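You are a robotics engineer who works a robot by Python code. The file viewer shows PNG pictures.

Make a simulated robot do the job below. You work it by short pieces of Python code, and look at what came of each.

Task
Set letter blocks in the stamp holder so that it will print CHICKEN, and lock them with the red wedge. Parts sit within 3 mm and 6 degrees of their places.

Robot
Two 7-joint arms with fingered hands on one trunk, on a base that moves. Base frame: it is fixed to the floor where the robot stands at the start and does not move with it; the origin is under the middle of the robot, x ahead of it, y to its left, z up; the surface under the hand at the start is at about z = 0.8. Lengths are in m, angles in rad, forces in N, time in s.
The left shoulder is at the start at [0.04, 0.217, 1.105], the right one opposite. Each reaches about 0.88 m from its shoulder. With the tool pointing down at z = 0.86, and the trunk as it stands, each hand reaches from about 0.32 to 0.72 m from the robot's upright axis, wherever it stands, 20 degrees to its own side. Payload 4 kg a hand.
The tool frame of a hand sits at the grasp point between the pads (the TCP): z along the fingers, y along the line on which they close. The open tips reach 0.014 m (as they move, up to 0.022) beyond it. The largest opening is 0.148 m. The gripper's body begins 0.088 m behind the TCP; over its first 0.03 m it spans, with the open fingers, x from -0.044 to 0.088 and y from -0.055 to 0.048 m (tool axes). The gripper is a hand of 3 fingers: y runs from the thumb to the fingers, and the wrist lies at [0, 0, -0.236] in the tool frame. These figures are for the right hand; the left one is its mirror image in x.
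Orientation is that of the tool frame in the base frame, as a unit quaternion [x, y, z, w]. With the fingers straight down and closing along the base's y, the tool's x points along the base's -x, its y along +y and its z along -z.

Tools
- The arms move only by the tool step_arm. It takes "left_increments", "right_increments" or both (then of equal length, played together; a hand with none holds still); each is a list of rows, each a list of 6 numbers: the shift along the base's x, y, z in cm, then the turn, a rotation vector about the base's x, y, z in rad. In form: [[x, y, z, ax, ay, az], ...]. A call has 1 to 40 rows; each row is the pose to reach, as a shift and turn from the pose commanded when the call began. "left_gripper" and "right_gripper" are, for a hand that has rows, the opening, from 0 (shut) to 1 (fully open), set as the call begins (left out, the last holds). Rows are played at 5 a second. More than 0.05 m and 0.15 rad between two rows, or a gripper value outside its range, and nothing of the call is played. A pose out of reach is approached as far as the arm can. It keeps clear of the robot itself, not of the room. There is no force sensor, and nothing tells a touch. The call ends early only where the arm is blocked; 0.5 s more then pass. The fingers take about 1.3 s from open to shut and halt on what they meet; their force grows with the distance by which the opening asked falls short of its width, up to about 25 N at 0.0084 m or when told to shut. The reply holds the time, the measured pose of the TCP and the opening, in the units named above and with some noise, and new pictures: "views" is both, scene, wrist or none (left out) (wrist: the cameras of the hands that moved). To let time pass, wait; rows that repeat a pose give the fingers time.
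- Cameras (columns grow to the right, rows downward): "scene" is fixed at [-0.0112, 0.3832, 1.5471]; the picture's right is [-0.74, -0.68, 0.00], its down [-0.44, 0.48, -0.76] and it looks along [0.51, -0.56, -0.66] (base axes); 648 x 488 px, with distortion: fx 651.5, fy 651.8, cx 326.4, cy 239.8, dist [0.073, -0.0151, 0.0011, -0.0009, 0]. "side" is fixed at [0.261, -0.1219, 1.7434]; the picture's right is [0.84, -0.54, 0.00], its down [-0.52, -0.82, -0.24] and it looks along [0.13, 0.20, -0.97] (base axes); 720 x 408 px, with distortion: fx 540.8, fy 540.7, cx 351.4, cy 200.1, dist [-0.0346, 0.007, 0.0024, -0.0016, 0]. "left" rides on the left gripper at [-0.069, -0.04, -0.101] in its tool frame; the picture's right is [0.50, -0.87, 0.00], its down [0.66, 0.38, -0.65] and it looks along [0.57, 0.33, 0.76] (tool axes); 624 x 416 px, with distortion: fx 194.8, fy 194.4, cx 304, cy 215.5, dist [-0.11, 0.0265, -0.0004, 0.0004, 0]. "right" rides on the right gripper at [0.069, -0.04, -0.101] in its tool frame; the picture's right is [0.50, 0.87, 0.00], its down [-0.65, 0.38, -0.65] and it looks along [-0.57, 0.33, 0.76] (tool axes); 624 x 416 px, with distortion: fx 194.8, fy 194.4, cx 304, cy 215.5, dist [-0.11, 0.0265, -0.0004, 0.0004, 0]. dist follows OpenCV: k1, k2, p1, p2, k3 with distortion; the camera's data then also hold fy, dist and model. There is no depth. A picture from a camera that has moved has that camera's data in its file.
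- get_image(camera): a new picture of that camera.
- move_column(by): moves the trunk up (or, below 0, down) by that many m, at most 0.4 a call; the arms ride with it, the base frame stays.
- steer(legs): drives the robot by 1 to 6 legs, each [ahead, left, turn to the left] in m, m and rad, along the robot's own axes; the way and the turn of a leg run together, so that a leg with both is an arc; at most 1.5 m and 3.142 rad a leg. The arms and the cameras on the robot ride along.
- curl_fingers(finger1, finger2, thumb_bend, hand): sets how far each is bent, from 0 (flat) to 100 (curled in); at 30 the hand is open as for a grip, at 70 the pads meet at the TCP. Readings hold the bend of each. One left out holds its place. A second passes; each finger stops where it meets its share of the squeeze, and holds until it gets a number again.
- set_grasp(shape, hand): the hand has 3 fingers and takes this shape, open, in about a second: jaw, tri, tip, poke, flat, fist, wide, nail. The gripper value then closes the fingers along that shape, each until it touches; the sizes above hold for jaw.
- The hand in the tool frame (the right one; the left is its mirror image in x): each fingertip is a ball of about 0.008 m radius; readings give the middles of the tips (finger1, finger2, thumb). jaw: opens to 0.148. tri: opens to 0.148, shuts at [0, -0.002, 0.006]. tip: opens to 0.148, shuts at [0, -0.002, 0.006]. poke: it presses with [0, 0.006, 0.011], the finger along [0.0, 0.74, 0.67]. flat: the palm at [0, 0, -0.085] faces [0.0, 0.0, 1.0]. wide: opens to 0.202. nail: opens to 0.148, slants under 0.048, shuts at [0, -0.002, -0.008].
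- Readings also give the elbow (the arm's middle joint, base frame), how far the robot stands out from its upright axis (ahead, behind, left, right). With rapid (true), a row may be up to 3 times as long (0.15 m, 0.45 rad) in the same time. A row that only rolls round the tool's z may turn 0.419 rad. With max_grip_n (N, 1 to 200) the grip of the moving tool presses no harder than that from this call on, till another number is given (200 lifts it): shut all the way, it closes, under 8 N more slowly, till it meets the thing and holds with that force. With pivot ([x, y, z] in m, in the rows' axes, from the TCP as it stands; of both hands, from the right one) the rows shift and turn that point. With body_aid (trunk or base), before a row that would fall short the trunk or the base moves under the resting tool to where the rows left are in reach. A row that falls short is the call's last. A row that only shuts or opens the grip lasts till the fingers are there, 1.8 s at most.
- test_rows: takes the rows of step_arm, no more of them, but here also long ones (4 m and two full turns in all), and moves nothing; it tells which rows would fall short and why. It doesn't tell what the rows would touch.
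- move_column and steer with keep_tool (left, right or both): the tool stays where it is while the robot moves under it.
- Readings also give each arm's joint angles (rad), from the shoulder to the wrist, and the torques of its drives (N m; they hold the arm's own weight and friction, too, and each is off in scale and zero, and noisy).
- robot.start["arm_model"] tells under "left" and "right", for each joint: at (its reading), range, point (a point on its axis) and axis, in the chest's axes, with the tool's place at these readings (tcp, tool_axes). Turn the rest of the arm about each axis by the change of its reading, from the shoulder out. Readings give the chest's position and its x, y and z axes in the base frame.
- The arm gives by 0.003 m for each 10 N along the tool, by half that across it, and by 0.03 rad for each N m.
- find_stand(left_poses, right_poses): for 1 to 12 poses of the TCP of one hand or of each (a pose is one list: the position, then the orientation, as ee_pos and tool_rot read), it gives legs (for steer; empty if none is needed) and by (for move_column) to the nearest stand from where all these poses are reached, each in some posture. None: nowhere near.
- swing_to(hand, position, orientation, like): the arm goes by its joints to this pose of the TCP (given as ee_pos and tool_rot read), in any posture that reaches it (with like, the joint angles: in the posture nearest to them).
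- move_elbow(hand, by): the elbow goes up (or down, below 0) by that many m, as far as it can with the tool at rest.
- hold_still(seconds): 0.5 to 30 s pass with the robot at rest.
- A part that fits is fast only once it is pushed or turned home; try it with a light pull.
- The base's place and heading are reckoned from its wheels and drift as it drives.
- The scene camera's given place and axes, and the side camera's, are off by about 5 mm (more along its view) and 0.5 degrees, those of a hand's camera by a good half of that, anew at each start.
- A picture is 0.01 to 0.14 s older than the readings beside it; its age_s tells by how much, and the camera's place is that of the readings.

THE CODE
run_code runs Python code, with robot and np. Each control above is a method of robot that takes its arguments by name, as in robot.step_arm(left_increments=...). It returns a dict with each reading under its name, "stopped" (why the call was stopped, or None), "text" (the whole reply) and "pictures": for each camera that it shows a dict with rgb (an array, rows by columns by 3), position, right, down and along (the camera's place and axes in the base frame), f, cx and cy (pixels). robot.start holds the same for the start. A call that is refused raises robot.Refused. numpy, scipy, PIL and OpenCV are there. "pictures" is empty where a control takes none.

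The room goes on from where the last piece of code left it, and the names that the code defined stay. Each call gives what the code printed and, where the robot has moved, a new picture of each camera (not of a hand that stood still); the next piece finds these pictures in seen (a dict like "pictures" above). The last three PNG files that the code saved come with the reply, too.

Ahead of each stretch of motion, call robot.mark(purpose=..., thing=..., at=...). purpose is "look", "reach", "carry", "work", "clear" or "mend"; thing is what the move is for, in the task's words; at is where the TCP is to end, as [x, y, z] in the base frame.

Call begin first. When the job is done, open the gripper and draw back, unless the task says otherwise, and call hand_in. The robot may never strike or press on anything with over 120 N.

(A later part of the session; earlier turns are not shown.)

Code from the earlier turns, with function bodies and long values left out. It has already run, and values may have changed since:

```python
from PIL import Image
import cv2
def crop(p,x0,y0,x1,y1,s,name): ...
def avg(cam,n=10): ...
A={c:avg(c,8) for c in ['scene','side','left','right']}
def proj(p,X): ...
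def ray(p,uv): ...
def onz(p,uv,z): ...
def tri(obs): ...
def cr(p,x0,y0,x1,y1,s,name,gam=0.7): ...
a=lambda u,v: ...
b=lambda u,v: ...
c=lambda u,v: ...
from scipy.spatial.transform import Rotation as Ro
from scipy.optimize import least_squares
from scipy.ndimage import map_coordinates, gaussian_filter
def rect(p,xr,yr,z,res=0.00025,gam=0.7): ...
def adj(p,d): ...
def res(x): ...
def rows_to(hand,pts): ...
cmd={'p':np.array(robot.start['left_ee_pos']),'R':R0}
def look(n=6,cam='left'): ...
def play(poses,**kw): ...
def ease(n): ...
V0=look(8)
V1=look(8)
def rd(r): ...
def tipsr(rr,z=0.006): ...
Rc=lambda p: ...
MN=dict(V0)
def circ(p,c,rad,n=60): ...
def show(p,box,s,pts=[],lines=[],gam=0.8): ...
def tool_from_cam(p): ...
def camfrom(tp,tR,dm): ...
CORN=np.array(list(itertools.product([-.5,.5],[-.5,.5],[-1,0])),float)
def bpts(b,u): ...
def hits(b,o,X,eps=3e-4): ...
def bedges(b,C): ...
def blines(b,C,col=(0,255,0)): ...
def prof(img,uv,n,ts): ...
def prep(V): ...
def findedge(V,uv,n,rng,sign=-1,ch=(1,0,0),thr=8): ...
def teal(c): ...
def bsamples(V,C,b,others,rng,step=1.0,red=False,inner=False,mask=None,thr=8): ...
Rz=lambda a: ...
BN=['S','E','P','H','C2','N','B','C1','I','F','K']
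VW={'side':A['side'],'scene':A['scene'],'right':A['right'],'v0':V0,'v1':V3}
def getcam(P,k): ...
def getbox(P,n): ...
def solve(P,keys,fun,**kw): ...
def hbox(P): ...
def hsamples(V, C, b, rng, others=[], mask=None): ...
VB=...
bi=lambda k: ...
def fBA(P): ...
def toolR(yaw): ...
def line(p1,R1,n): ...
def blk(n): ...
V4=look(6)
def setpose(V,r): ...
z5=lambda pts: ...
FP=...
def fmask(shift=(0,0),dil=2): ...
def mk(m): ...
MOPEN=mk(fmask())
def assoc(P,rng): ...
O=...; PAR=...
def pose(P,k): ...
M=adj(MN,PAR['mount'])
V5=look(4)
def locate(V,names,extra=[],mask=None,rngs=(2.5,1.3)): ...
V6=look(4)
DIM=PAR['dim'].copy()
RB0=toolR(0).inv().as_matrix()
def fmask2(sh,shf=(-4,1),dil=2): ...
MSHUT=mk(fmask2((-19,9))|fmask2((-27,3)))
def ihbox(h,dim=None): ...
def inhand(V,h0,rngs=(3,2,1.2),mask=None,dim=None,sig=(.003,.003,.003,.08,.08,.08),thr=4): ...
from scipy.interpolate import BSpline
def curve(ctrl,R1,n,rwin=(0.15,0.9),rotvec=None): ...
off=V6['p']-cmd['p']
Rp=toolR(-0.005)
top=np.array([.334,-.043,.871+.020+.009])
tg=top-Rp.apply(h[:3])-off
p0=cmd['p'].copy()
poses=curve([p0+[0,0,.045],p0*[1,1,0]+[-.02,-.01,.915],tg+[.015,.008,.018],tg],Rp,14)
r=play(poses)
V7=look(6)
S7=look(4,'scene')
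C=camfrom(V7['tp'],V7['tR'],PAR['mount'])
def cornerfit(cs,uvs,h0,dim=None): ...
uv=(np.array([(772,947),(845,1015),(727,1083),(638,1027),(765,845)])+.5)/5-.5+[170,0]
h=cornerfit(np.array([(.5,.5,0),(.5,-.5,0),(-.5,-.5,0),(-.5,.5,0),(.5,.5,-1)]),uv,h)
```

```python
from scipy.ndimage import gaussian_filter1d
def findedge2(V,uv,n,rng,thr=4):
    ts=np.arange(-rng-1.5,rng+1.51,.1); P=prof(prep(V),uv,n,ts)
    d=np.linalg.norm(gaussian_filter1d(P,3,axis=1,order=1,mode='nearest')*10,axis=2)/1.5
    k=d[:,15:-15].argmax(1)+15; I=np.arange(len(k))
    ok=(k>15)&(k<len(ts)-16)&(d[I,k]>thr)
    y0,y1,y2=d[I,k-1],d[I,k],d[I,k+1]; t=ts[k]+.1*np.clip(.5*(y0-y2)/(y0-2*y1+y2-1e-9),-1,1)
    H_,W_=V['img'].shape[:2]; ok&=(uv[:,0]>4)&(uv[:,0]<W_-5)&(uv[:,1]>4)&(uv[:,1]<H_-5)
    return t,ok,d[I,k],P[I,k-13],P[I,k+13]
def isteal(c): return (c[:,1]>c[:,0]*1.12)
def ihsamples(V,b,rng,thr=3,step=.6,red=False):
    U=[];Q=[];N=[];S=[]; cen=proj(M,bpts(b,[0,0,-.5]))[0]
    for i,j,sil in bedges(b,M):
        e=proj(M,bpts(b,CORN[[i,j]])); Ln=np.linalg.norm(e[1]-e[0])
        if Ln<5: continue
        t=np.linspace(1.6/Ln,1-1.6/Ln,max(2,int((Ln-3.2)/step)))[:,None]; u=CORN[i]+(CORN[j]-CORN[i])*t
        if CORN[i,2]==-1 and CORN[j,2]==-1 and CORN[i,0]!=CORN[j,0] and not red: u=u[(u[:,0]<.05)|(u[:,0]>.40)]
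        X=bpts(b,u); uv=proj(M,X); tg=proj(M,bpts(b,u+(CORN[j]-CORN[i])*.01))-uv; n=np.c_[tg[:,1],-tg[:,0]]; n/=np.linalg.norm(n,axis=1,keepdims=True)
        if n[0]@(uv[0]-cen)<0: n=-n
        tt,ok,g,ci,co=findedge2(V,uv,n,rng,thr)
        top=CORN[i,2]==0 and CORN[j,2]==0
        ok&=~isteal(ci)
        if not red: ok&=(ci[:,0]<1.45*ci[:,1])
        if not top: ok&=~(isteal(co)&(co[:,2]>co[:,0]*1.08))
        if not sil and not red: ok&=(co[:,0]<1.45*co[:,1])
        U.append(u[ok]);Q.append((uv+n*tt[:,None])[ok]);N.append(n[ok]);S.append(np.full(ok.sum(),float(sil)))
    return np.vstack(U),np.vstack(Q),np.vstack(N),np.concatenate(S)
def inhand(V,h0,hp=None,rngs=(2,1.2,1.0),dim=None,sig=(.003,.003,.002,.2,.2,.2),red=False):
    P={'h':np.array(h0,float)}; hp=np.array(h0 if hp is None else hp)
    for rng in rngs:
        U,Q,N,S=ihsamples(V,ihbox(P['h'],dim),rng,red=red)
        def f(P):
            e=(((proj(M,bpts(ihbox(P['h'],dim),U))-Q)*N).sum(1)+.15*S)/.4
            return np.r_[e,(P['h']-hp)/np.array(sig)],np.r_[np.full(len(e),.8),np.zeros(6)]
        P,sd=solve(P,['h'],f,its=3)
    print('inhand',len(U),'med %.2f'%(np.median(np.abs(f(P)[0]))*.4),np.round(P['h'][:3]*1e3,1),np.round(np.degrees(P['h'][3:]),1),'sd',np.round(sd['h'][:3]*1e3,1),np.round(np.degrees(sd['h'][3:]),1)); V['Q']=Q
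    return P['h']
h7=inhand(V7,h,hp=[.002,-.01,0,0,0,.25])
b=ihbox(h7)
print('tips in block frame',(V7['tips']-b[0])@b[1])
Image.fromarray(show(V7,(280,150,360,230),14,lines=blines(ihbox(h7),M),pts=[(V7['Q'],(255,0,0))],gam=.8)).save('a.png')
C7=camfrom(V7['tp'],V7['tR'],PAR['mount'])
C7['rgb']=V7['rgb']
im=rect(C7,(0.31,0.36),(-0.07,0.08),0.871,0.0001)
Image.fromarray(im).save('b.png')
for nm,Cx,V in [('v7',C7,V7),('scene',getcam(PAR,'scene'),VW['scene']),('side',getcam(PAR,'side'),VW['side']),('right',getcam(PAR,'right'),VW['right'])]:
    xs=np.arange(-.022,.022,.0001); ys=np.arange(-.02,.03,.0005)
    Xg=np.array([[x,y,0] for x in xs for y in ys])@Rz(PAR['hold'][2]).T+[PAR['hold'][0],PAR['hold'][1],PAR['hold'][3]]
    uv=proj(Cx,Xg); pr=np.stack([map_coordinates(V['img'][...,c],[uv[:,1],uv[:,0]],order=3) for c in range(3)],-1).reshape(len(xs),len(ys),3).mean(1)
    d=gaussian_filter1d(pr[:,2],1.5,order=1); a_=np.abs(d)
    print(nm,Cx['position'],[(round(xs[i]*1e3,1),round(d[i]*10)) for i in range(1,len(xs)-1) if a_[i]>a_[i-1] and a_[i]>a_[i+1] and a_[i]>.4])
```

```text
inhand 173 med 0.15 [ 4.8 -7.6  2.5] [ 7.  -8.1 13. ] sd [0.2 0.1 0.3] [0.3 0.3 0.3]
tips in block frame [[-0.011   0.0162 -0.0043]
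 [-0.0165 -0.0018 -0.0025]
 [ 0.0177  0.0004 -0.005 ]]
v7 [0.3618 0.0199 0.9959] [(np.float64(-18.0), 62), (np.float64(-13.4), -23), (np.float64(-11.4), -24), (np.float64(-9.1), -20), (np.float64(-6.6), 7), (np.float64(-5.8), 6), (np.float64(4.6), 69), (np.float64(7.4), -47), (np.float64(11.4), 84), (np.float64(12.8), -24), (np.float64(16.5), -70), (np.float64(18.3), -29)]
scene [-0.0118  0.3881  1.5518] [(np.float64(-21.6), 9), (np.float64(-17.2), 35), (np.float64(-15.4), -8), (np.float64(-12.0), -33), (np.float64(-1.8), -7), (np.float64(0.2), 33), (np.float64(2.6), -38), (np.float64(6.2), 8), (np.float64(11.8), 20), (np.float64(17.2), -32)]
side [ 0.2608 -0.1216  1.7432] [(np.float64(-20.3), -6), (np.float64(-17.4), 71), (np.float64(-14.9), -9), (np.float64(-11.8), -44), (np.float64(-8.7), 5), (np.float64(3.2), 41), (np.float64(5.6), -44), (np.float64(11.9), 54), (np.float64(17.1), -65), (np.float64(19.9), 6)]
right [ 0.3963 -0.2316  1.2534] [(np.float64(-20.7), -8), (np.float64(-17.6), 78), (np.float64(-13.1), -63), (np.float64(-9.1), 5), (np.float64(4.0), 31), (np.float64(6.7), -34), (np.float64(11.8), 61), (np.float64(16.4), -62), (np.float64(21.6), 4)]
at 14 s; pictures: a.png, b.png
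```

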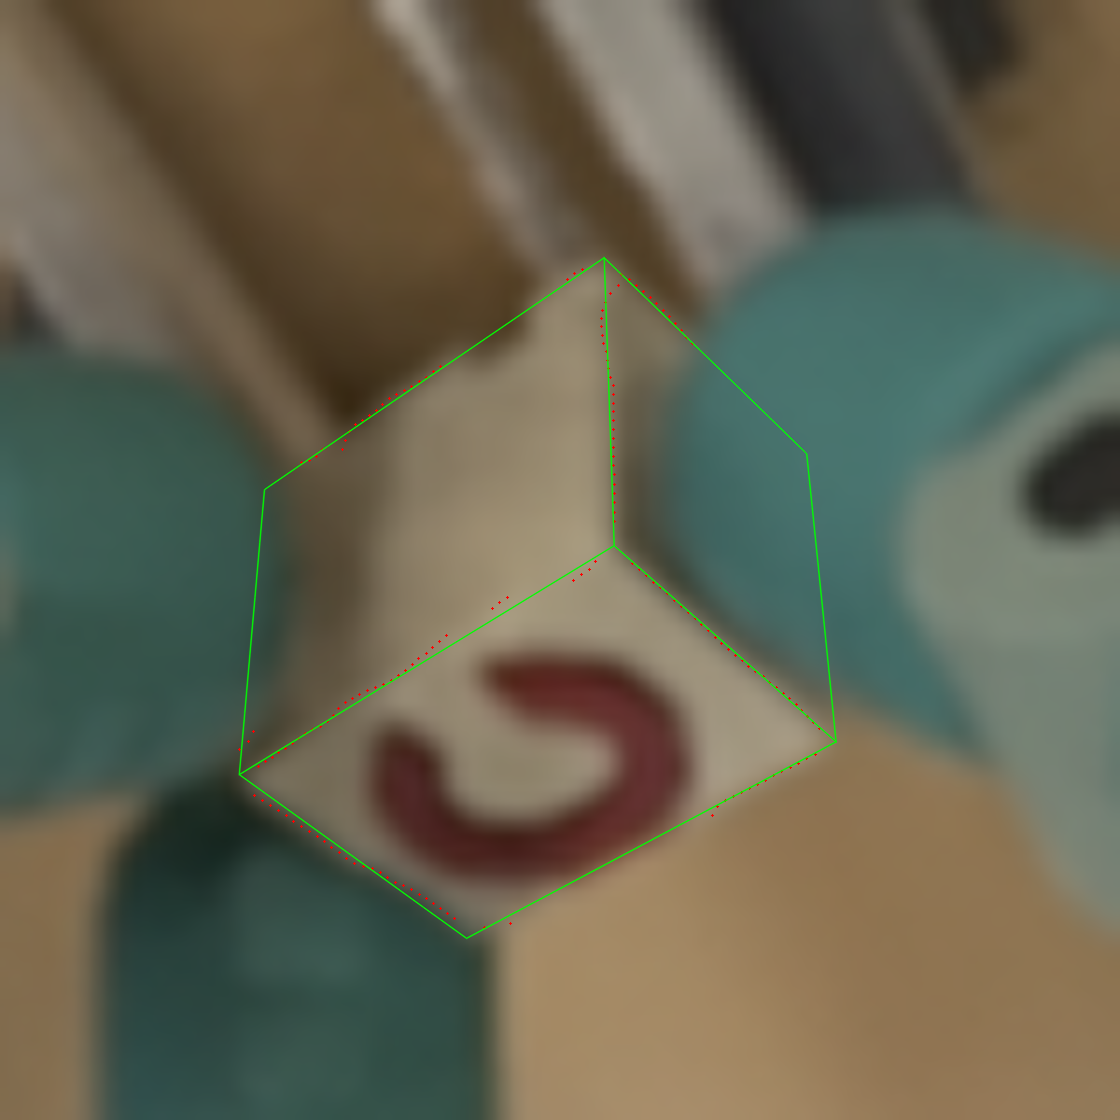

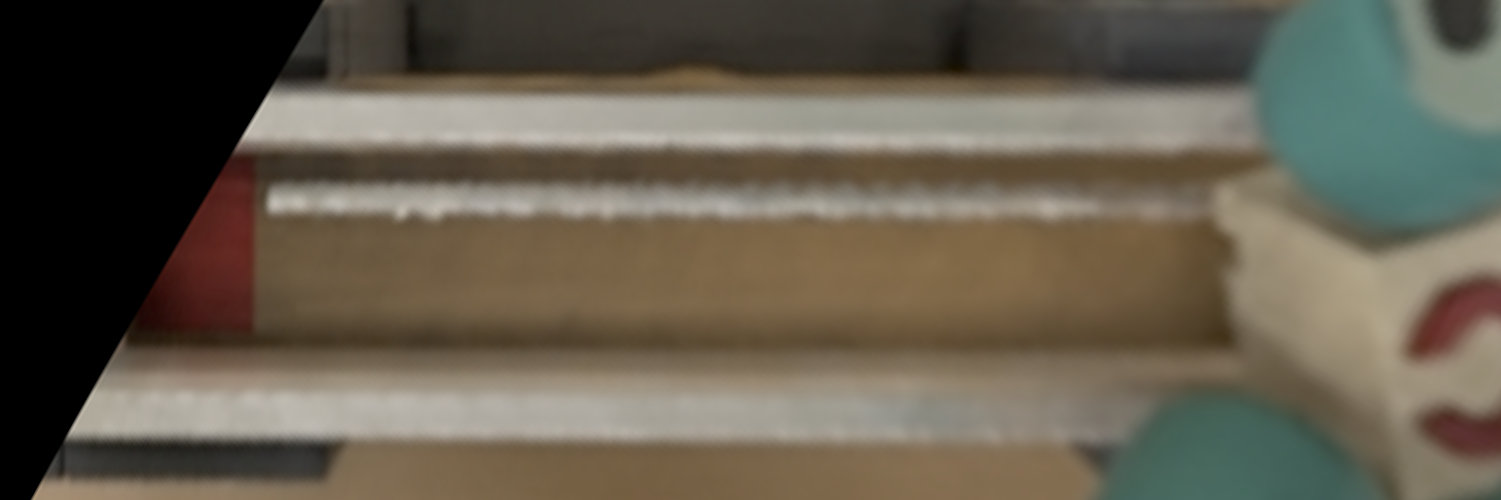

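```python
PAR['hg']=np.array([.0173,.0118,.0698,.0638,.0105,.0465])  # outer/inner half width, outer/inner half length, floor depth, red border y
def hsegs(g):
    wo,wi,lo,li,fd,yr=g
    # name: a, b, direction of rising brightness (holder frame), channel
    return {'no':([-wo,-lo,0],[-wo,lo,0],[1,0,0]),'fo':([wo,-lo,0],[wo,lo,0],[-1,0,0]),
            'ni':([-wi,-li,0],[-wi,li,0],[-1,0,0]),'fi':([wi,-li,0],[wi,li,0],[1,0,0]),
            'ro':([-wo,-lo,0],[wo,-lo,0],[0,1,0]),'lo':([-wo,lo,0],[wo,lo,0],[0,-1,0]),
            'ri':([-wi,-li,0],[wi,-li,0],[0,-1,0]),'li':([-wi,li,0],[wi,li,0],[0,1,0]),
            'red':([-.007,yr,-fd],[.003,yr,-fd],[0,-1,0]),'nf':([-wi,-li,-fd],[-wi,.04,-fd],[-1,0,0])}
def hw(P,X): return np.atleast_2d(X)@Rz(P['hold'][2]).T+P['hold'][[0,1,3]]
def hpts(P,nm,t):
    a,b,_=hsegs(P['hg'])[nm]; a=np.array(a);b=np.array(b); return hw(P,a+(b-a)*t[:,None])
def hsamp(V,C,P,nms,rng,occ=[],mask=None):
    out=[]
    for nm in nms:
        a,b,d=hsegs(P['hg'])[nm]; Ln=np.linalg.norm(np.array(a)-b); t=np.linspace(.002/Ln,1-.002/Ln,int(Ln/.001)) if nm!='red' else np.linspace(0,1,25)
        X=hpts(P,nm,t); uv=proj(C,X); tg=proj(C,hpts(P,nm,t+.001))-uv; n=np.c_[tg[:,1],-tg[:,0]]; n/=np.linalg.norm(n,axis=1,keepdims=True)
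        n*=np.sign(((proj(C,X+np.array(d)*.0005)-uv)*n).sum(1))[:,None]
        tt,ok,g,c0,c1=findedge(V,uv,n,rng,1,(0,1,0) if nm=='red' else (0,0,1),6)
        ok&=~teal(c0)&~teal(c1)&((X-C['position'])@C['along']>.02)
        if nm=='red': ok&=c0[:,0]>1.5*c0[:,1]
        for o in occ: ok&=~hits(o,C['position'],X,-1.5e-3)
        if mask is not None: ok&=mask(X,uv)
        if ok.sum(): out.append((nm,t[ok],(uv+n*tt[:,None])[ok],-n[ok]))
    return out
def wbox(V,h,dim=None,tp=None,tR=None):
    tp=V['p'] if tp is None else tp; tR=V['R'] if tR is None else tR
    b=ihbox(h,dim); return (tp+tR.apply(b[0]),tR.as_matrix()@b[1],b[2])
HV={'side':['no','fo','ni','ro','lo','ri','red'],'scene':['fo','ni','ro','li','red'],'right':['no','fi','fo','ro','ri','red'],'v0':['no','fi','ro'],'v7':['no','fi','fo','red','nf']}
VW['v7']=V7; PAR['v7']=np.zeros(6); VB['v7']=['K','F','I']; V7['mask']=MSHUT
V7['occ']=[wbox(V7,h7,tp=V7['tp'],tR=V7['tR'])]
V5['mask']=MOPEN; VW['v5']=V5; PAR['v5']=np.zeros(6); VB['v5']=['E','P','N','B','C1','I']
def assoc(P,rng):
    O={};OH={}
    for k in VB:
        C=getcam(P,k); bx={n:getbox(P,n) for n in BN}
        O[k]=[(n,)+bsamples(VW[k],C,bx[n],[bx[m] for m in BN if m!=n],rng,mask=VW[k].get('mask'),inner=k in('v1','v4','v5')) for n in VB[k]]
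        OH[k]=hsamp(VW[k],C,P,HV.get(k,[]),rng,VW[k].get('occ',[]),VW[k].get('mask'))
    return O,OH
def fBA(P):
    r=[];rob=[]
    for k in O:
        C=getcam(P,k)
        X=np.vstack([bpts(getbox(P,o[0]),o[1]) for o in O[k]]+[hpts(P,o[0],o[1]) for o in OH[k]]); Q=np.vstack([o[2] for o in O[k]+OH[k]]);N=np.vstack([o[3] for o in O[k]+OH[k]])
        e=((proj(C,X)-Q)*N).sum(1)+P['bias'][bi(k)]; r.append(e/.5); rob.append(np.full(len(e),.6))
    pr=[P['bias']/.15]
    for k in ['side','scene']: pr.append(P[k]/np.array([.004,.004,.009,.006,.006,.006]))
    for k in ['right','mount']: pr.append(P[k]/np.array([.002,.002,.006,.003,.003,.003]))
    for k in O:
        if k[0]=='v': pr.append(P[k]/np.array([.0006]*3+[.002]*3))
    pr.append((P['hg']-[.0173,.0118,.0698,.0638,.0105,.0465])/.003); pr.append((P['dim']-[.022,.016,.020])/np.array([.0002,.0002,.001]))
    pr=np.concatenate(pr)
    return np.concatenate(r+[pr]),np.concatenate(rob+[np.zeros(len(pr))])
print(((onz(C7,[(220,20)],.8605)-PAR['hold'][[0,1,3]])))
PAR['hg'][5]=.0485
for rng in [3,1.5,1.2]:
    O,OH=assoc(PAR,rng); PAR,SD=solve(PAR,[k for k in PAR if k!='hdim'],fBA,its=2)
    rr,rob=fBA(PAR); print(len(rr),np.median(np.abs(rr[rob>0]))*.5)
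for k in PAR: print(k,PAR[k],SD.get(k))
for k in OH: print(k,[(o[0],len(o[1]),round(float(np.median(((proj(getcam(PAR,k),hpts(PAR,o[0],o[1]))-o[2])*o[3]).sum(1))),2)) for o in OH[k]])
M=adj(MN,PAR['mount']); DIM=PAR['dim'].copy()
def hlines(C,col=(0,255,255)): return [(proj(C,hpts(PAR,nm,np.linspace(0,1,20))),col) for nm in hsegs(PAR['hg'])]
C=getcam(PAR,'v7')
Image.fromarray(show(V7,(150,0,560,260),3,lines=hlines(C)+sum([blines(getbox(PAR,n),C) for n in ['K','F','I','C2']],[]),pts=[(o[2],(255,0,0)) for o in OH['v7']])).save('a.png')
```

```text
[[-0.0008  0.0487 -0.0105]]
6746 0.10625446503439415
6668 0.10061192188063905
6640 0.09999935886361194
side [-0.0015 -0.0057 -0.0011 -0.0058  0.0042  0.0021] [0.0021 0.0022 0.0027 0.0023 0.0022 0.0019]
scene [-0.0025 -0.0011 -0.006   0.0079 -0.0043 -0.0098] [0.0016 0.002  0.0023 0.0017 0.0018 0.0016]
right [ 0.0013 -0.0006  0.0006 -0.0001 -0.0039  0.0003] [0.0011 0.0014 0.0018 0.0021 0.002  0.0022]
mount [ 0.0008  0.0003  0.007  -0.0019  0.0004 -0.0049] [0.0006 0.0013 0.0016 0.0011 0.0015 0.0016]
zt [0.8294] [0.002]
dim [0.0219 0.0158 0.0194] [0.0001 0.0001 0.0001]
v0 [ 0.0001 -0.0001  0.0007 -0.0007 -0.0006  0.0006] [0.0006 0.0006 0.0005 0.0017 0.0017 0.0011]
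v1 [-0.0005 -0.0001 -0.0003  0.0008 -0.0008  0.0002] [0.0003 0.0003 0.0003 0.0013 0.0016 0.001 ]
bias [0.1445 0.0018 0.0023 0.2683] [0.0269 0.0314 0.0324 0.029 ]
S [0.5089 0.1125 0.0034] [0.0006 0.0006 0.0088]
E [ 0.5002  0.0746 -0.0451] [0.0006 0.0006 0.0027]
P [ 0.5087  0.0287 -0.0021] [0.0006 0.0006 0.004 ]
H [ 0.5025 -0.0144 -0.1171] [0.0006 0.0006 0.0141]
C2 [ 0.5087 -0.0549 -0.0117] [0.0006 0.0007 0.0269]
N [ 0.4613  0.1024 -0.0578] [0.0006 0.0006 0.0027]
B [ 0.4589  0.0707 -0.0037] [0.0006 0.0006 0.0033]
C1 [ 0.4533  0.0278 -0.0466] [0.0006 0.0006 0.0045]
I [ 0.4588 -0.013  -0.0048] [0.0006 0.0006 0.0043]
F [ 0.4588 -0.0548 -0.0127] [0.0006 0.0007 0.0068]
K [ 0.4601 -0.0919 -0.072 ] [0.0006 0.0007 0.0105]
hold [ 0.3342  0.0083 -0.0015  0.8717] [0.0007 0.0006 0.0018 0.002 ]
hdim [0.0345 0.1396 0.01  ] None
v4 [ 0.0004 -0.0005  0.     -0.0004  0.      0.0013] [0.0003 0.0003 0.0003 0.0012 0.0014 0.001 ]
hg [0.017  0.0121 0.0698 0.0643 0.0119 0.0497] [0.0001 0.     0.0002 0.0002 0.0002 0.0002]
v7 [ 0.0005  0.0006 -0.0003  0.0007  0.003   0.0006] [0.0004 0.0004 0.0003 0.0014 0.0015 0.0011]
v5 [-0.0005 -0.0002 -0.0002 -0.0017  0.0001 -0.001 ] [0.0003 0.0003 0.0003 0.0012 0.0013 0.001 ]
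side [('no', 139, -0.2), ('fo', 139, -0.16), ('ni', 128, -0.21), ('ro', 33, -0.21), ('lo', 33, -0.14), ('ri', 24, -0.13), ('red', 25, -0.1)]
scene [('fo', 139, -0.04), ('ni', 128, 0.03), ('ro', 33, 0.08), ('li', 24, 0.01), ('red', 23, 0.81)]
right [('no', 139, 0.02), ('fi', 128, 0.04), ('fo', 110, 0.04), ('ro', 33, -0.05), ('ri', 24, -0.02), ('red', 25, -0.69)]
v0 [('no', 139, -0.27), ('fi', 128, -0.24), ('ro', 33, -0.27)]
v1 []
v4 []
v7 [('no', 103, -0.31), ('fi', 93, -0.21), ('fo', 88, -0.19), ('red', 25, -0.27), ('nf', 96, -0.33)]
v5 []
at 14 s; pictures: a.png
```

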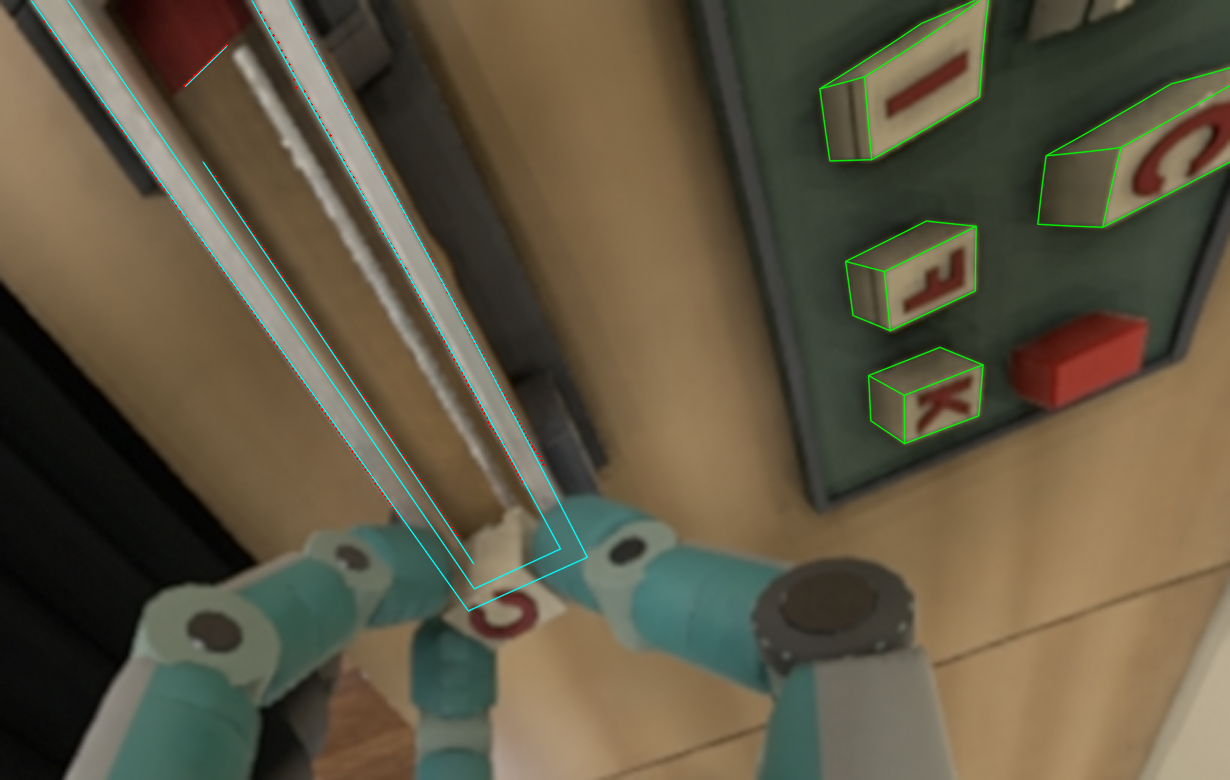

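```python
LIVE=[n for n in BN if n!='C1']
def locate(V,names,hn=[],occ=[],mask=None,rngs=(4,2,1.2),ih=None,extra=[]):
    P={'d':np.zeros(6)}
    cam=lambda P:camfrom(V['tp']+P['d'][:3],Ro.from_rotvec(P['d'][3:])*V['tR'],PAR['mount'])
    bx={n:getbox(PAR,n) for n in LIVE}
    oc=list(occ)+([wbox(V,ih,tp=V['tp'],tR=V['tR'])] if ih is not None else [])
    for rng in rngs:
        C=cam(P); Ob=[(bx[n],)+bsamples(V,C,bx[n],[bx[m] for m in LIVE if m!=n]+oc,rng,mask=mask,inner=rng<2.5) for n in names if n in LIVE]
        Oh=hsamp(V,C,PAR,hn,rng,oc,mask)
        X=np.vstack([bpts(o[0],o[1]) for o in Ob]+[hpts(PAR,o[0],o[1]) for o in Oh]);Q=np.vstack([o[2] for o in Ob+Oh]);N=np.vstack([o[3] for o in Ob+Oh])
        def f(P):
            e=(((proj(cam(P),X)-Q)*N).sum(1)+PAR['bias'][3])/.5
            return np.r_[e,P['d']/np.array([.0008]*3+[.002]*3)],np.r_[np.full(len(e),.6 if rng<2.5 else 2.),np.zeros(6)]
        P,sd=solve(P,['d'],f,its=2)
    V['p']=V['tp']+P['d'][:3];V['R']=Ro.from_rotvec(P['d'][3:])*V['tR'];V['C']=cam(P);V['LQ']=Q
    print('loc',len(X),'med %.2f'%(np.median(np.abs(f(P)[0]))*.5),'d',np.round(P['d']*1e3,1),'sd',np.round(sd['d'][:3]*1e3,2),'off',np.round((V['p']-cmd['p'])*1e3,1),np.round((V['R']*cmd['R'].inv()).as_rotvec()*1e3,1))
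def inholder(b):
    Rh=Rz(PAR['hold'][2]); f=lambda X:(X-PAR['hold'][[0,1,3]])@Rh*1e3
    print('top',np.round(f(b[0]),1),'bottom',np.round(f(bpts(b,[0,0,-1])[0]),1),'rot deg',np.round(np.degrees(Ro.from_matrix(Rh.T@b[1]).as_rotvec()),1))
def want(h,xyz,V=None,yaw=0.):
    # commanded pose that puts the held block's top centre at xyz (holder frame), square
    Rt=Ro.from_matrix(Rz(PAR['hold'][2]+yaw)@ihbox(h)[1].T); p=hw(PAR,xyz)[0]-Rt.apply(h[:3])
    return p-OFF[0],OFF[1].inv()*Rt
def setoff(V):
    global OFF; OFF=(V['p']-cmd['p'],V['R']*cmd['R'].inv())
HN=['no','fi','fo','red','nf']
h7=inhand(V7,h7,hp=[.002,-.01,0,0,0,.25])
locate(V7,['K','F','I','C2'],HN,mask=MSHUT,ih=h7); setoff(V7); inholder(wbox(V7,h7))
p1,R1=want(h7,[0,-.0525,.0245]); print(p1,cmd['p'],(R1*cmd['R'].inv()).as_rotvec())
robot.mark(purpose='carry',thing='letter block C',at=[float(p1[0]),float(p1[1]-.003),float(p1[2]-.011)])
r=play(line(p1,R1,5)); rd(r)
V8=look(6); setpose(V8,r)
h8=inhand(V8,h7,rngs=(2.5,1.5,1))
locate(V8,['K','F','I','C2'],HN,mask=MSHUT,ih=h8); inholder(wbox(V8,h8))
Image.fromarray(show(V8,(250,120,380,240),9,lines=blines(ihbox(h8),M)+hlines(V8['C']),pts=[(V8['Q'],(255,0,0))],gam=.8)).save('a.png')
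```

```text
inhand 172 med 0.15 [ 4.8 -8.2  2.3] [ 6.9 -7.8 13.1] sd [0.2 0.1 0.3] [0.3 0.3 0.3]
loc 1133 med 0.14 d [ 0.4  0.7 -0.4  0.   2.   0.2] sd [0.05 0.07 0.09] off [-0.  -0.6  1.4] [ 1.4 -2.2  2.4]
top [ -1.2 -56.9  25.3] bottom [  1.2 -54.3   6.3] rot deg [ 7. -8. 13.]
[ 0.3276 -0.0368  0.8974] [ 0.3247 -0.0432  0.8979] [-0.1217  0.1394 -0.2273]
{'ee_pos': [0.3251, -0.0364, 0.9005], 'tool_rot': [-0.618, 0.78, 0.007, -0.093], 'grip_width': 0.0175, 'bend': [68.0, 66.0, 60.0], 'fingertips': [[-0.0091, 0.0062, 0.0067], [0.0097, 0.0076, 0.0076], [-0.0001, -0.0252, 0.0046]]} 15.7
inhand 175 med 0.20 [ 4.8 -8.2  2.4] [ 6.7 -8.4 14.3] sd [0.2 0.1 0.3] [0.3 0.3 0.3]
loc 768 med 0.17 d [ 1.3 -0.6 -0.6 -1.3  1.3  1.3] sd [0.07 0.07 0.1 ] off [-1.2 -0.3  2.5] [-0.9  4.3  3.3]
top [ -1.3 -52.1  25.4] bottom [ -1.2 -52.3   6. ] rot deg [-0.3 -0.1  1.3]
at 16 s; pictures: scene, left, side, a.png
```

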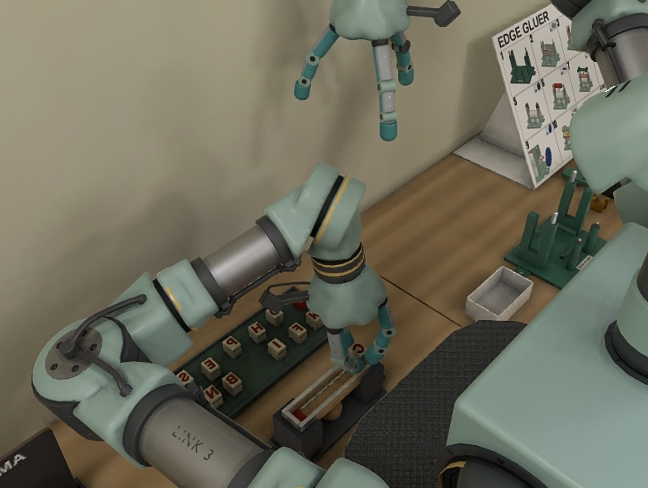

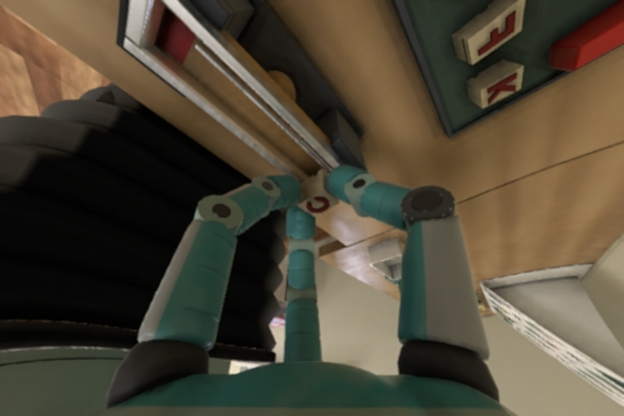

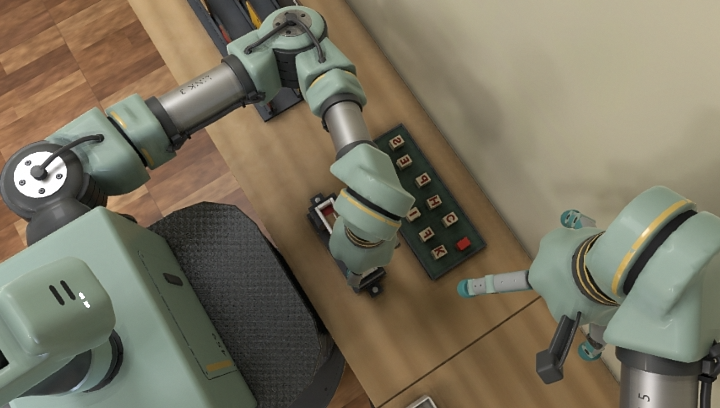

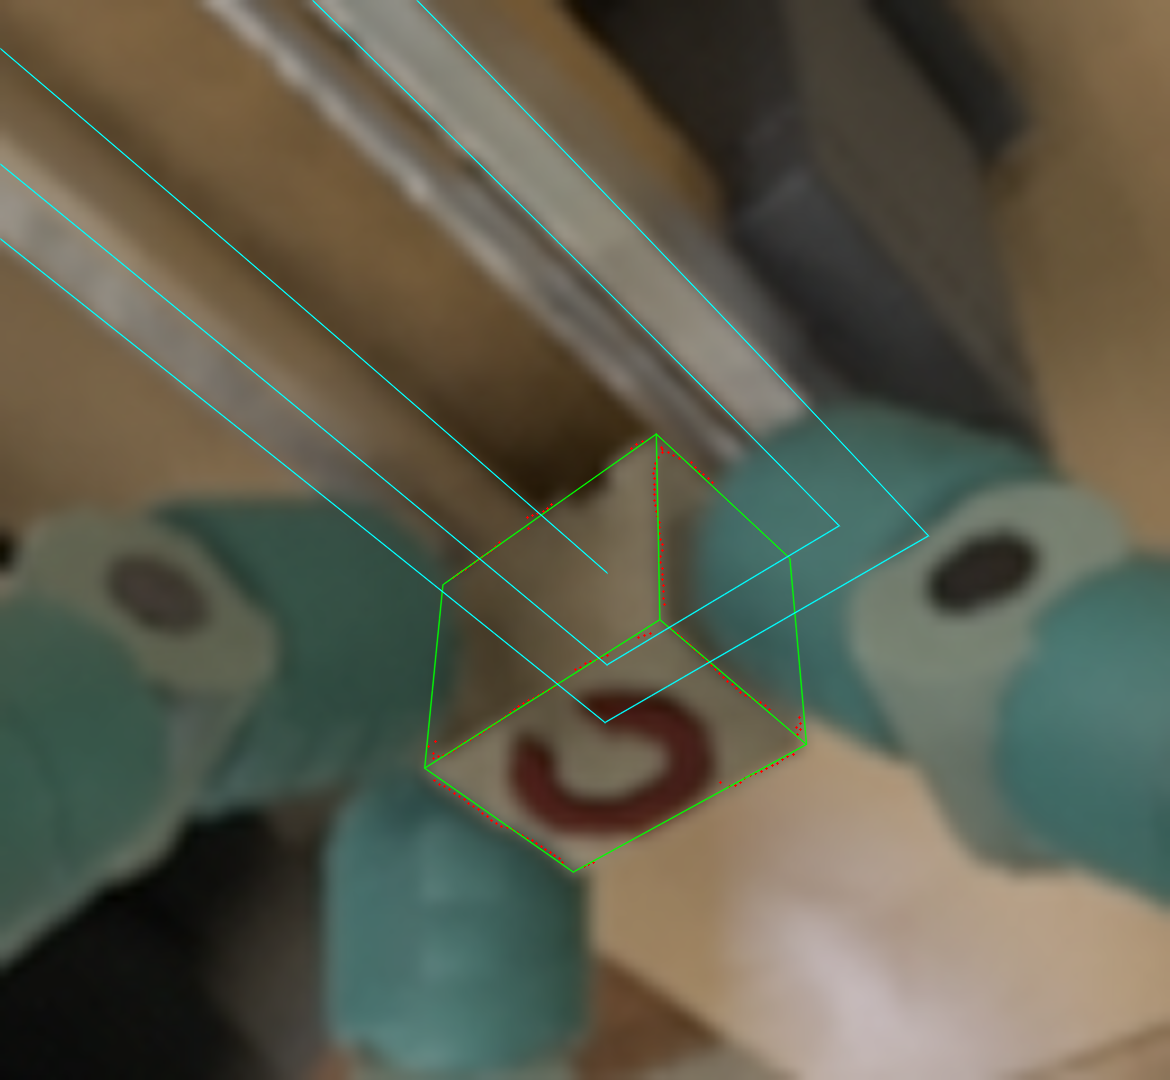

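```python
S8=look(8,'scene'); CS=getcam(PAR,'scene')
b=wbox(V8,h8)
im1=show(S8,(335,330,385,380),14,lines=blines(b,CS)+hlines(CS),gam=.6); im2=show(S8,(335,330,385,380),14,gam=.6)
Image.fromarray(np.hstack([im1,im2])).save('a.png')
cr(V8,100,0,300,130,6,'b.png')
cr(V8,500,0,624,100,8,'c.png')
print(V8['C']['position']-PAR['hold'][[0,1,3]])
```

```text
[0.058  0.0183 0.1085]
at 16 s; pictures: a.png, b.png, c.png
```

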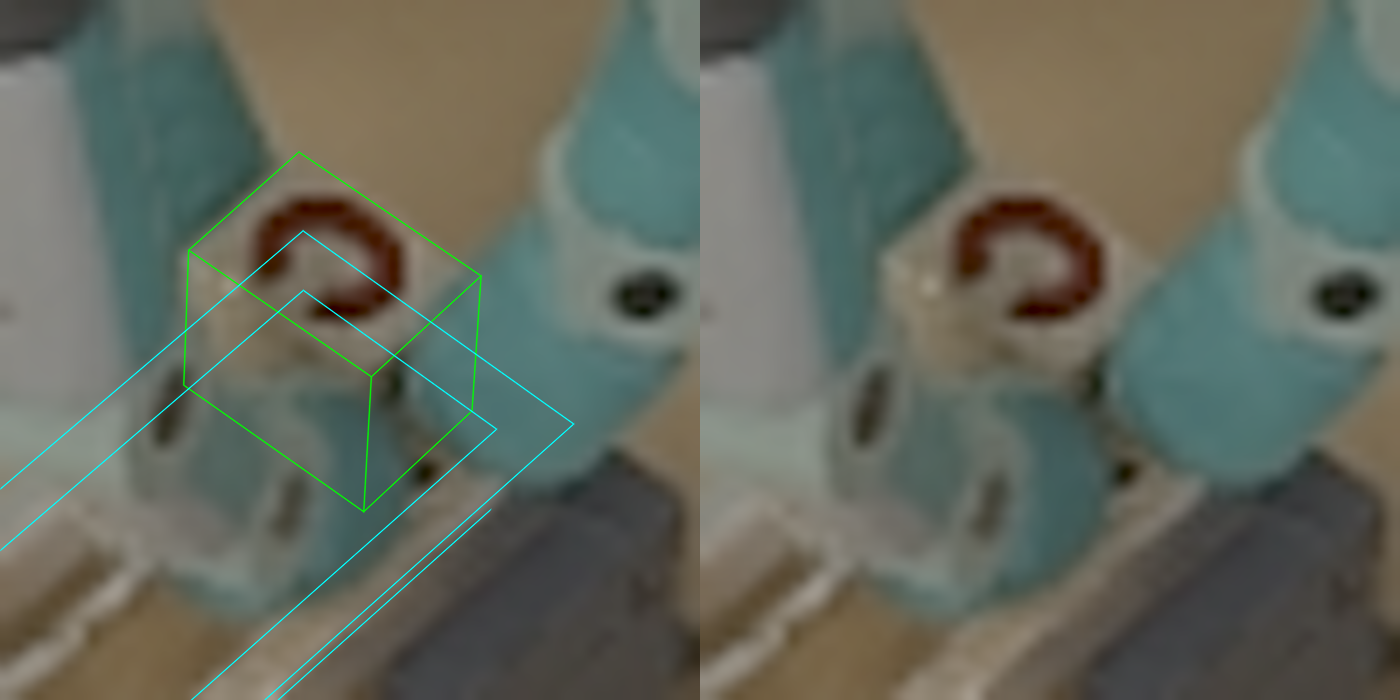

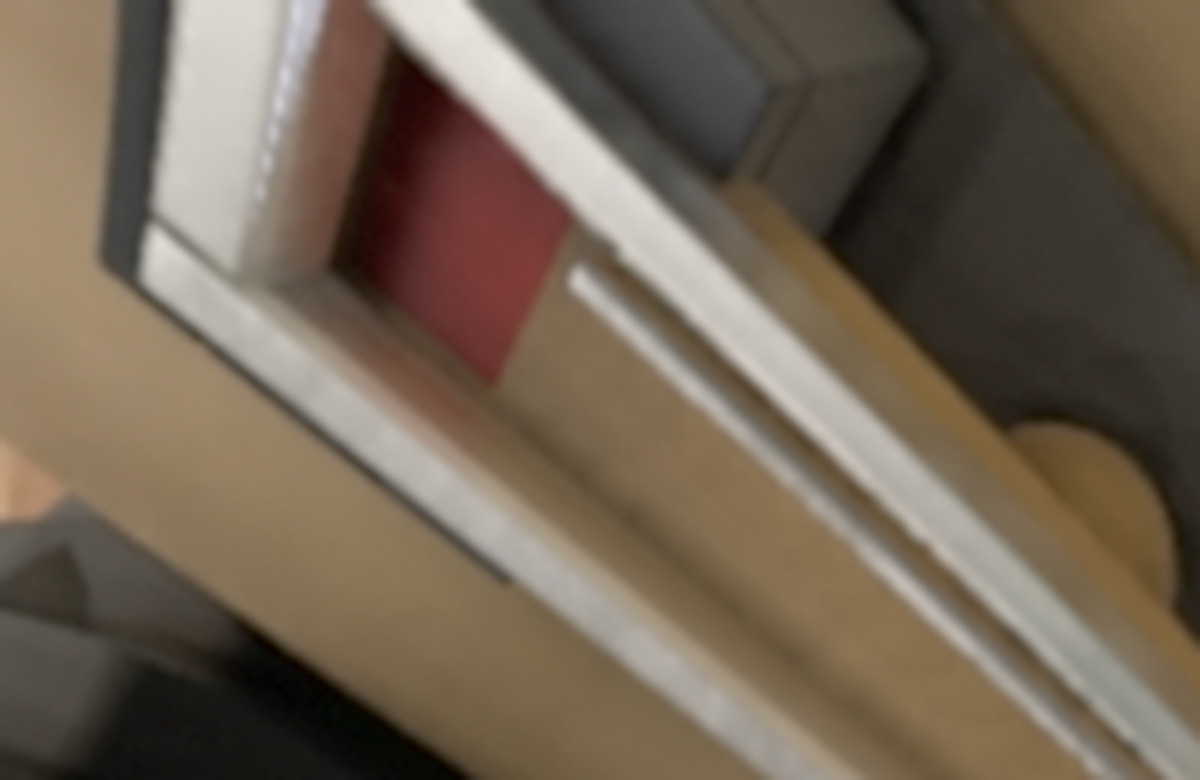

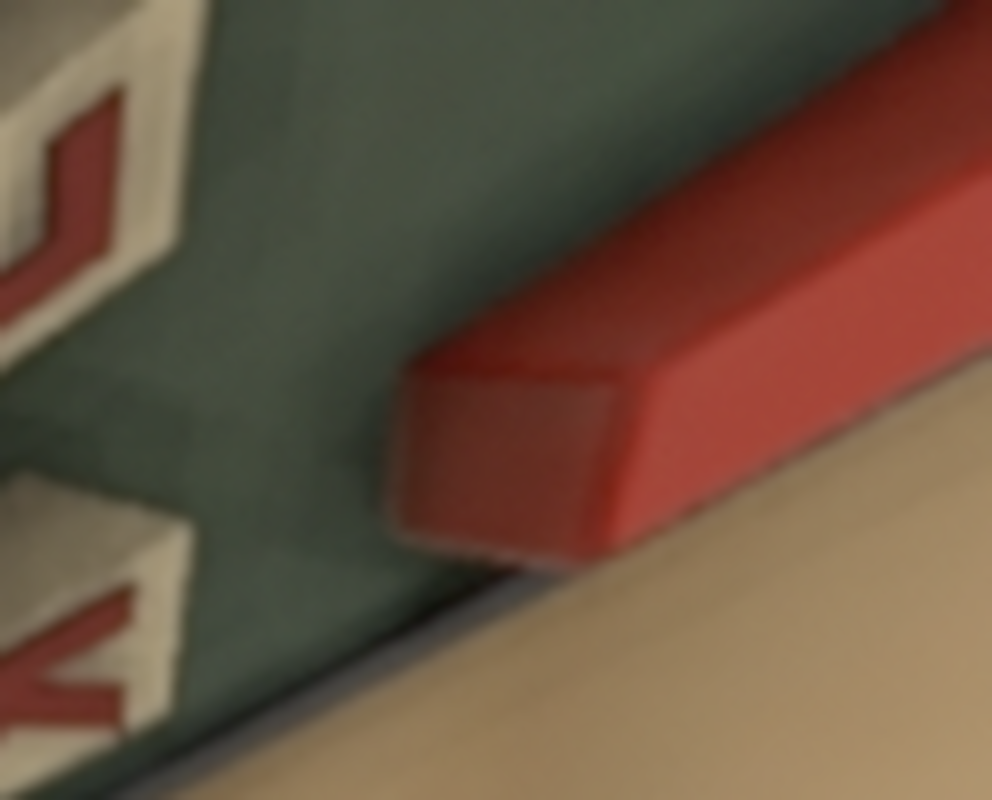

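```python
setoff(V8)
seq=[(-.0003,-.0525,.0235),(-.0003,-.0525,.021),(-.0003,-.0525,.0175),(-.0003,-.053,.0145),(-.0003,-.0545,.0133),(-.0003,-.056,.013)]
r=play([want(h8,s) for s in seq]); rd(r)
V9=look(6); setpose(V9,r)
h9=inhand(V9,h8,rngs=(2.5,1.5,1))
locate(V9,['K','F','I','C2'],HN,mask=MSHUT,ih=h9); inholder(wbox(V9,h9))
Image.fromarray(show(V9,(250,120,380,240),9,lines=blines(ihbox(h9),M)+hlines(V9['C']),pts=[(V9['Q'],(255,0,0))],gam=.7)).save('a.png')
S9=look(6,'scene')
im1=show(S9,(335,335,385,385),14,lines=blines(wbox(V9,h9),CS)+hlines(CS),gam=.6); im2=show(S9,(335,335,385,385),14,gam=.6)
Image.fromarray(np.hstack([im1,im2])).save('b.png')
```

```text
{'ee_pos': [0.3267, -0.0406, 0.8878], 'tool_rot': [-0.609, 0.788, 0.009, -0.09], 'grip_width': 0.0188, 'bend': [69.0, 67.0, 60.0], 'fingertips': [[-0.0092, 0.0053, 0.0058], [0.0097, 0.0076, 0.0076], [-0.0002, -0.0274, 0.0063]]} 17.4
inhand 158 med 0.11 [ 4.4 -8.5  3.2] [ 8.5 -5.6 15.1] sd [0.2 0.1 0.3] [0.3 0.3 0.3]
loc 771 med 0.15 d [ 1.2  0.5 -0.2 -0.2  1.9  0.6] sd [0.06 0.05 0.09] off [-0.8  0.4  2.6] [-0.6 -1.   0.4]
top [  0.3 -55.2  12.3] bottom [ -0.5 -54.4  -7.1] rot deg [2.2 2.3 0.4]
at 18 s; pictures: scene, left, side, a.png, b.png
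```

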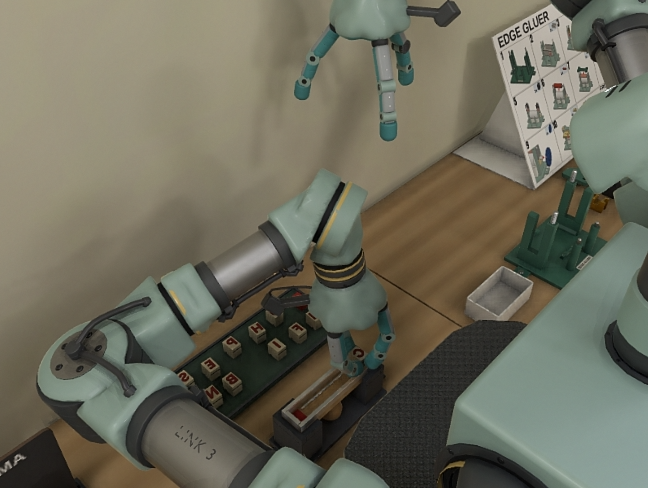

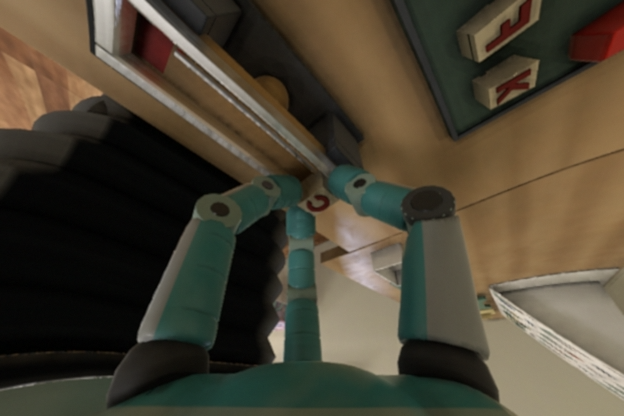

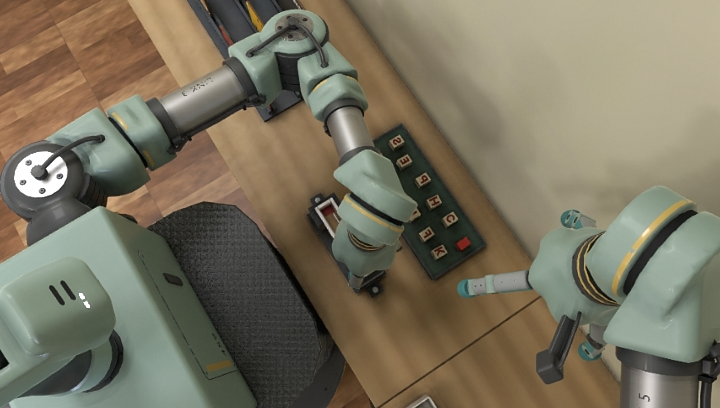

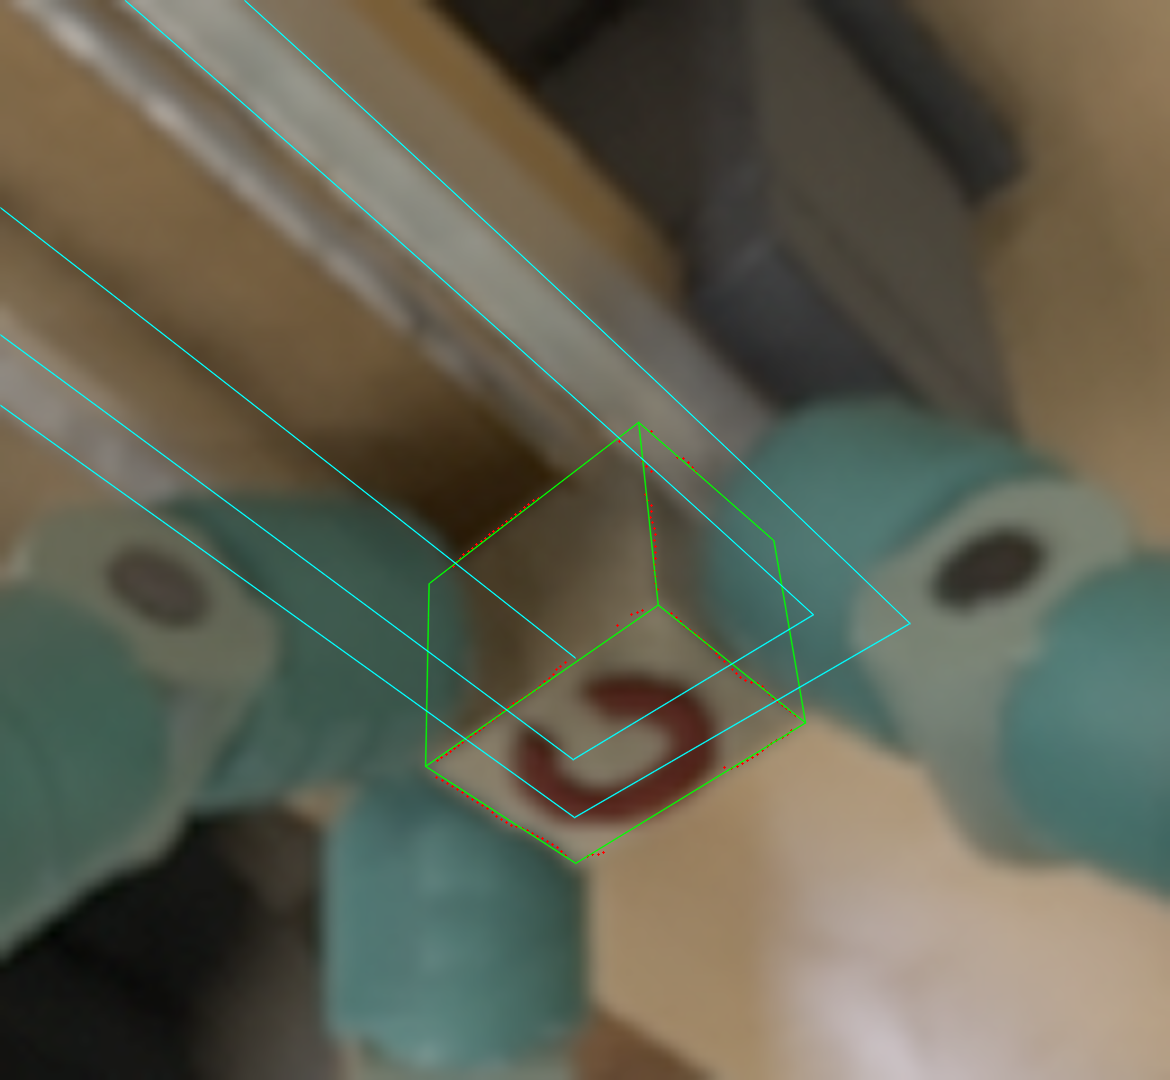

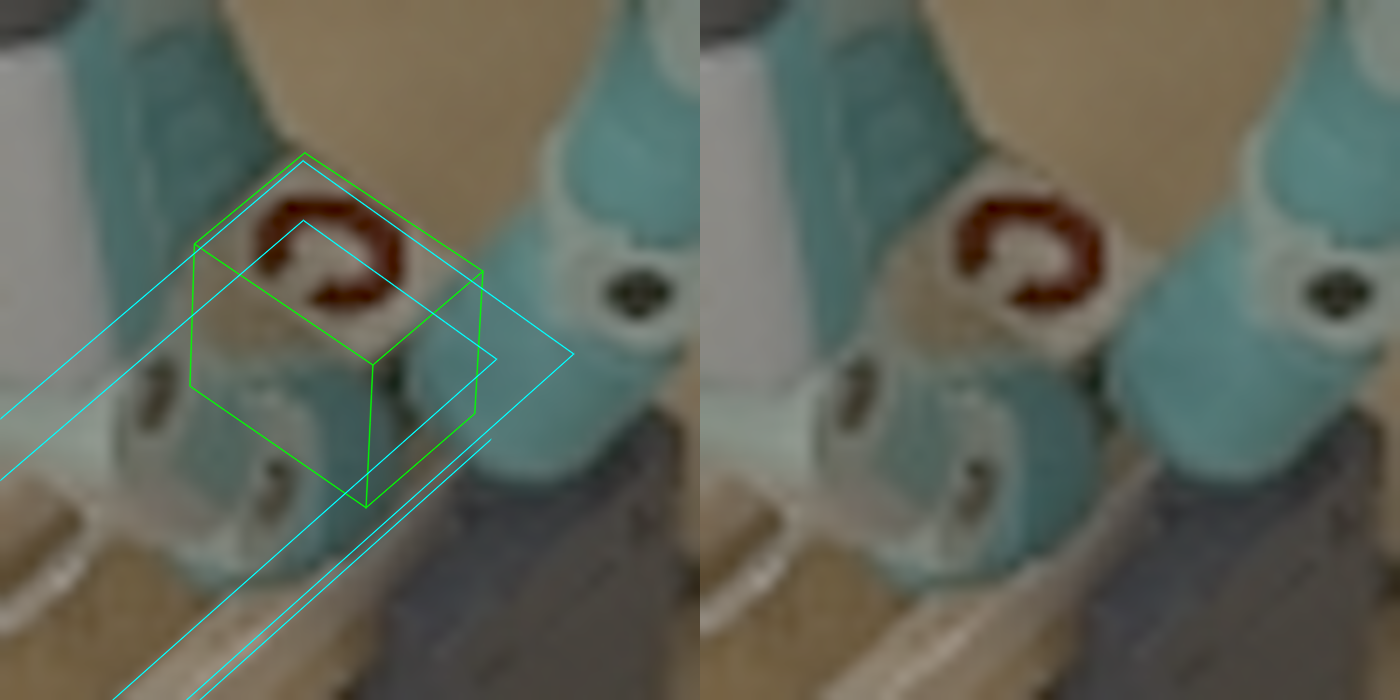

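```python
def disc(V,guess,rad=9):
    x0,y0=int(guess[0])-rad,int(guess[1])-rad; im=V['img'][y0:y0+2*rad+1,x0:x0+2*rad+1].sum(2)
    from scipy.ndimage import label
    m=im<(im[rad,rad]+np.percentile(im,75))/2; lb,_=label(m); m=lb==lb[rad,rad]; yy,xx=np.nonzero(m); return np.array([xx.mean()+x0,yy.mean()+y0])
for V,g1,g2,rt in [(V0,(452,146),(467,201),.082),(V1,(379,176),(450,199),.0376),(V4,(382,175),(456,198),.040),(V6,(360,182),(427,201),.027)]:
    out=[]
    for g in (g1,g2):
        uv=disc(V,g) if g is g1 else np.array(g); d=ray(M,uv)[0]; X=M['position']+d*(-.0095-M['position'][0])/d[0]; out.append(X*1e3)
    print(rt,out,'slant',np.degrees(np.arctan2(-out[0][1]-rt*1e3,6-out[0][2])))
C4=getcam(PAR,'v4')
print('table back edge',onz(C4,[(549,0),(524,100),(510,200)],.806))
cr(V4,440,0,624,330,3,'a.png')
print(onz(getcam(PAR,'scene'),[(325,241),(452,152),(100,402)],.806))
cr(A['side'],370,0,560,290,4,'b.png')
print(r['left_joint angles'])
```

```text
0.082 [array([ -9.5   , -78.685 , -18.2149]), array([ -9.5   , -66.0824, -49.4432])] slant -7.795247974756193
0.0376 [array([ -9.5   , -46.2066, -16.8969]), array([ -9.5   , -62.5627, -46.0618])] slant 20.600443783964693
0.04 [array([ -9.5   , -47.947 , -17.0548]), array([ -9.5   , -64.2293, -46.6008])] slant 19.019125498576905
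0.027 [array([ -9.5   , -37.1597, -15.4216]), array([ -9.5   , -56.2261, -43.076 ])] slant 25.373778551211156
table back edge [[ 0.5889  0.0448  0.806 ]
 [ 0.5887 -0.0016  0.806 ]
 [ 0.5878 -0.0986  0.806 ]]
[[ 0.5829 -0.2463  0.806 ]
 [ 0.5865 -0.6365  0.806 ]
 [ 0.5742  0.2047  0.806 ]]
[1.389, 0.169, -1.319, 2.042, -2.244, 2.121, 0.881]
at 18 s; pictures: a.png, b.png
```

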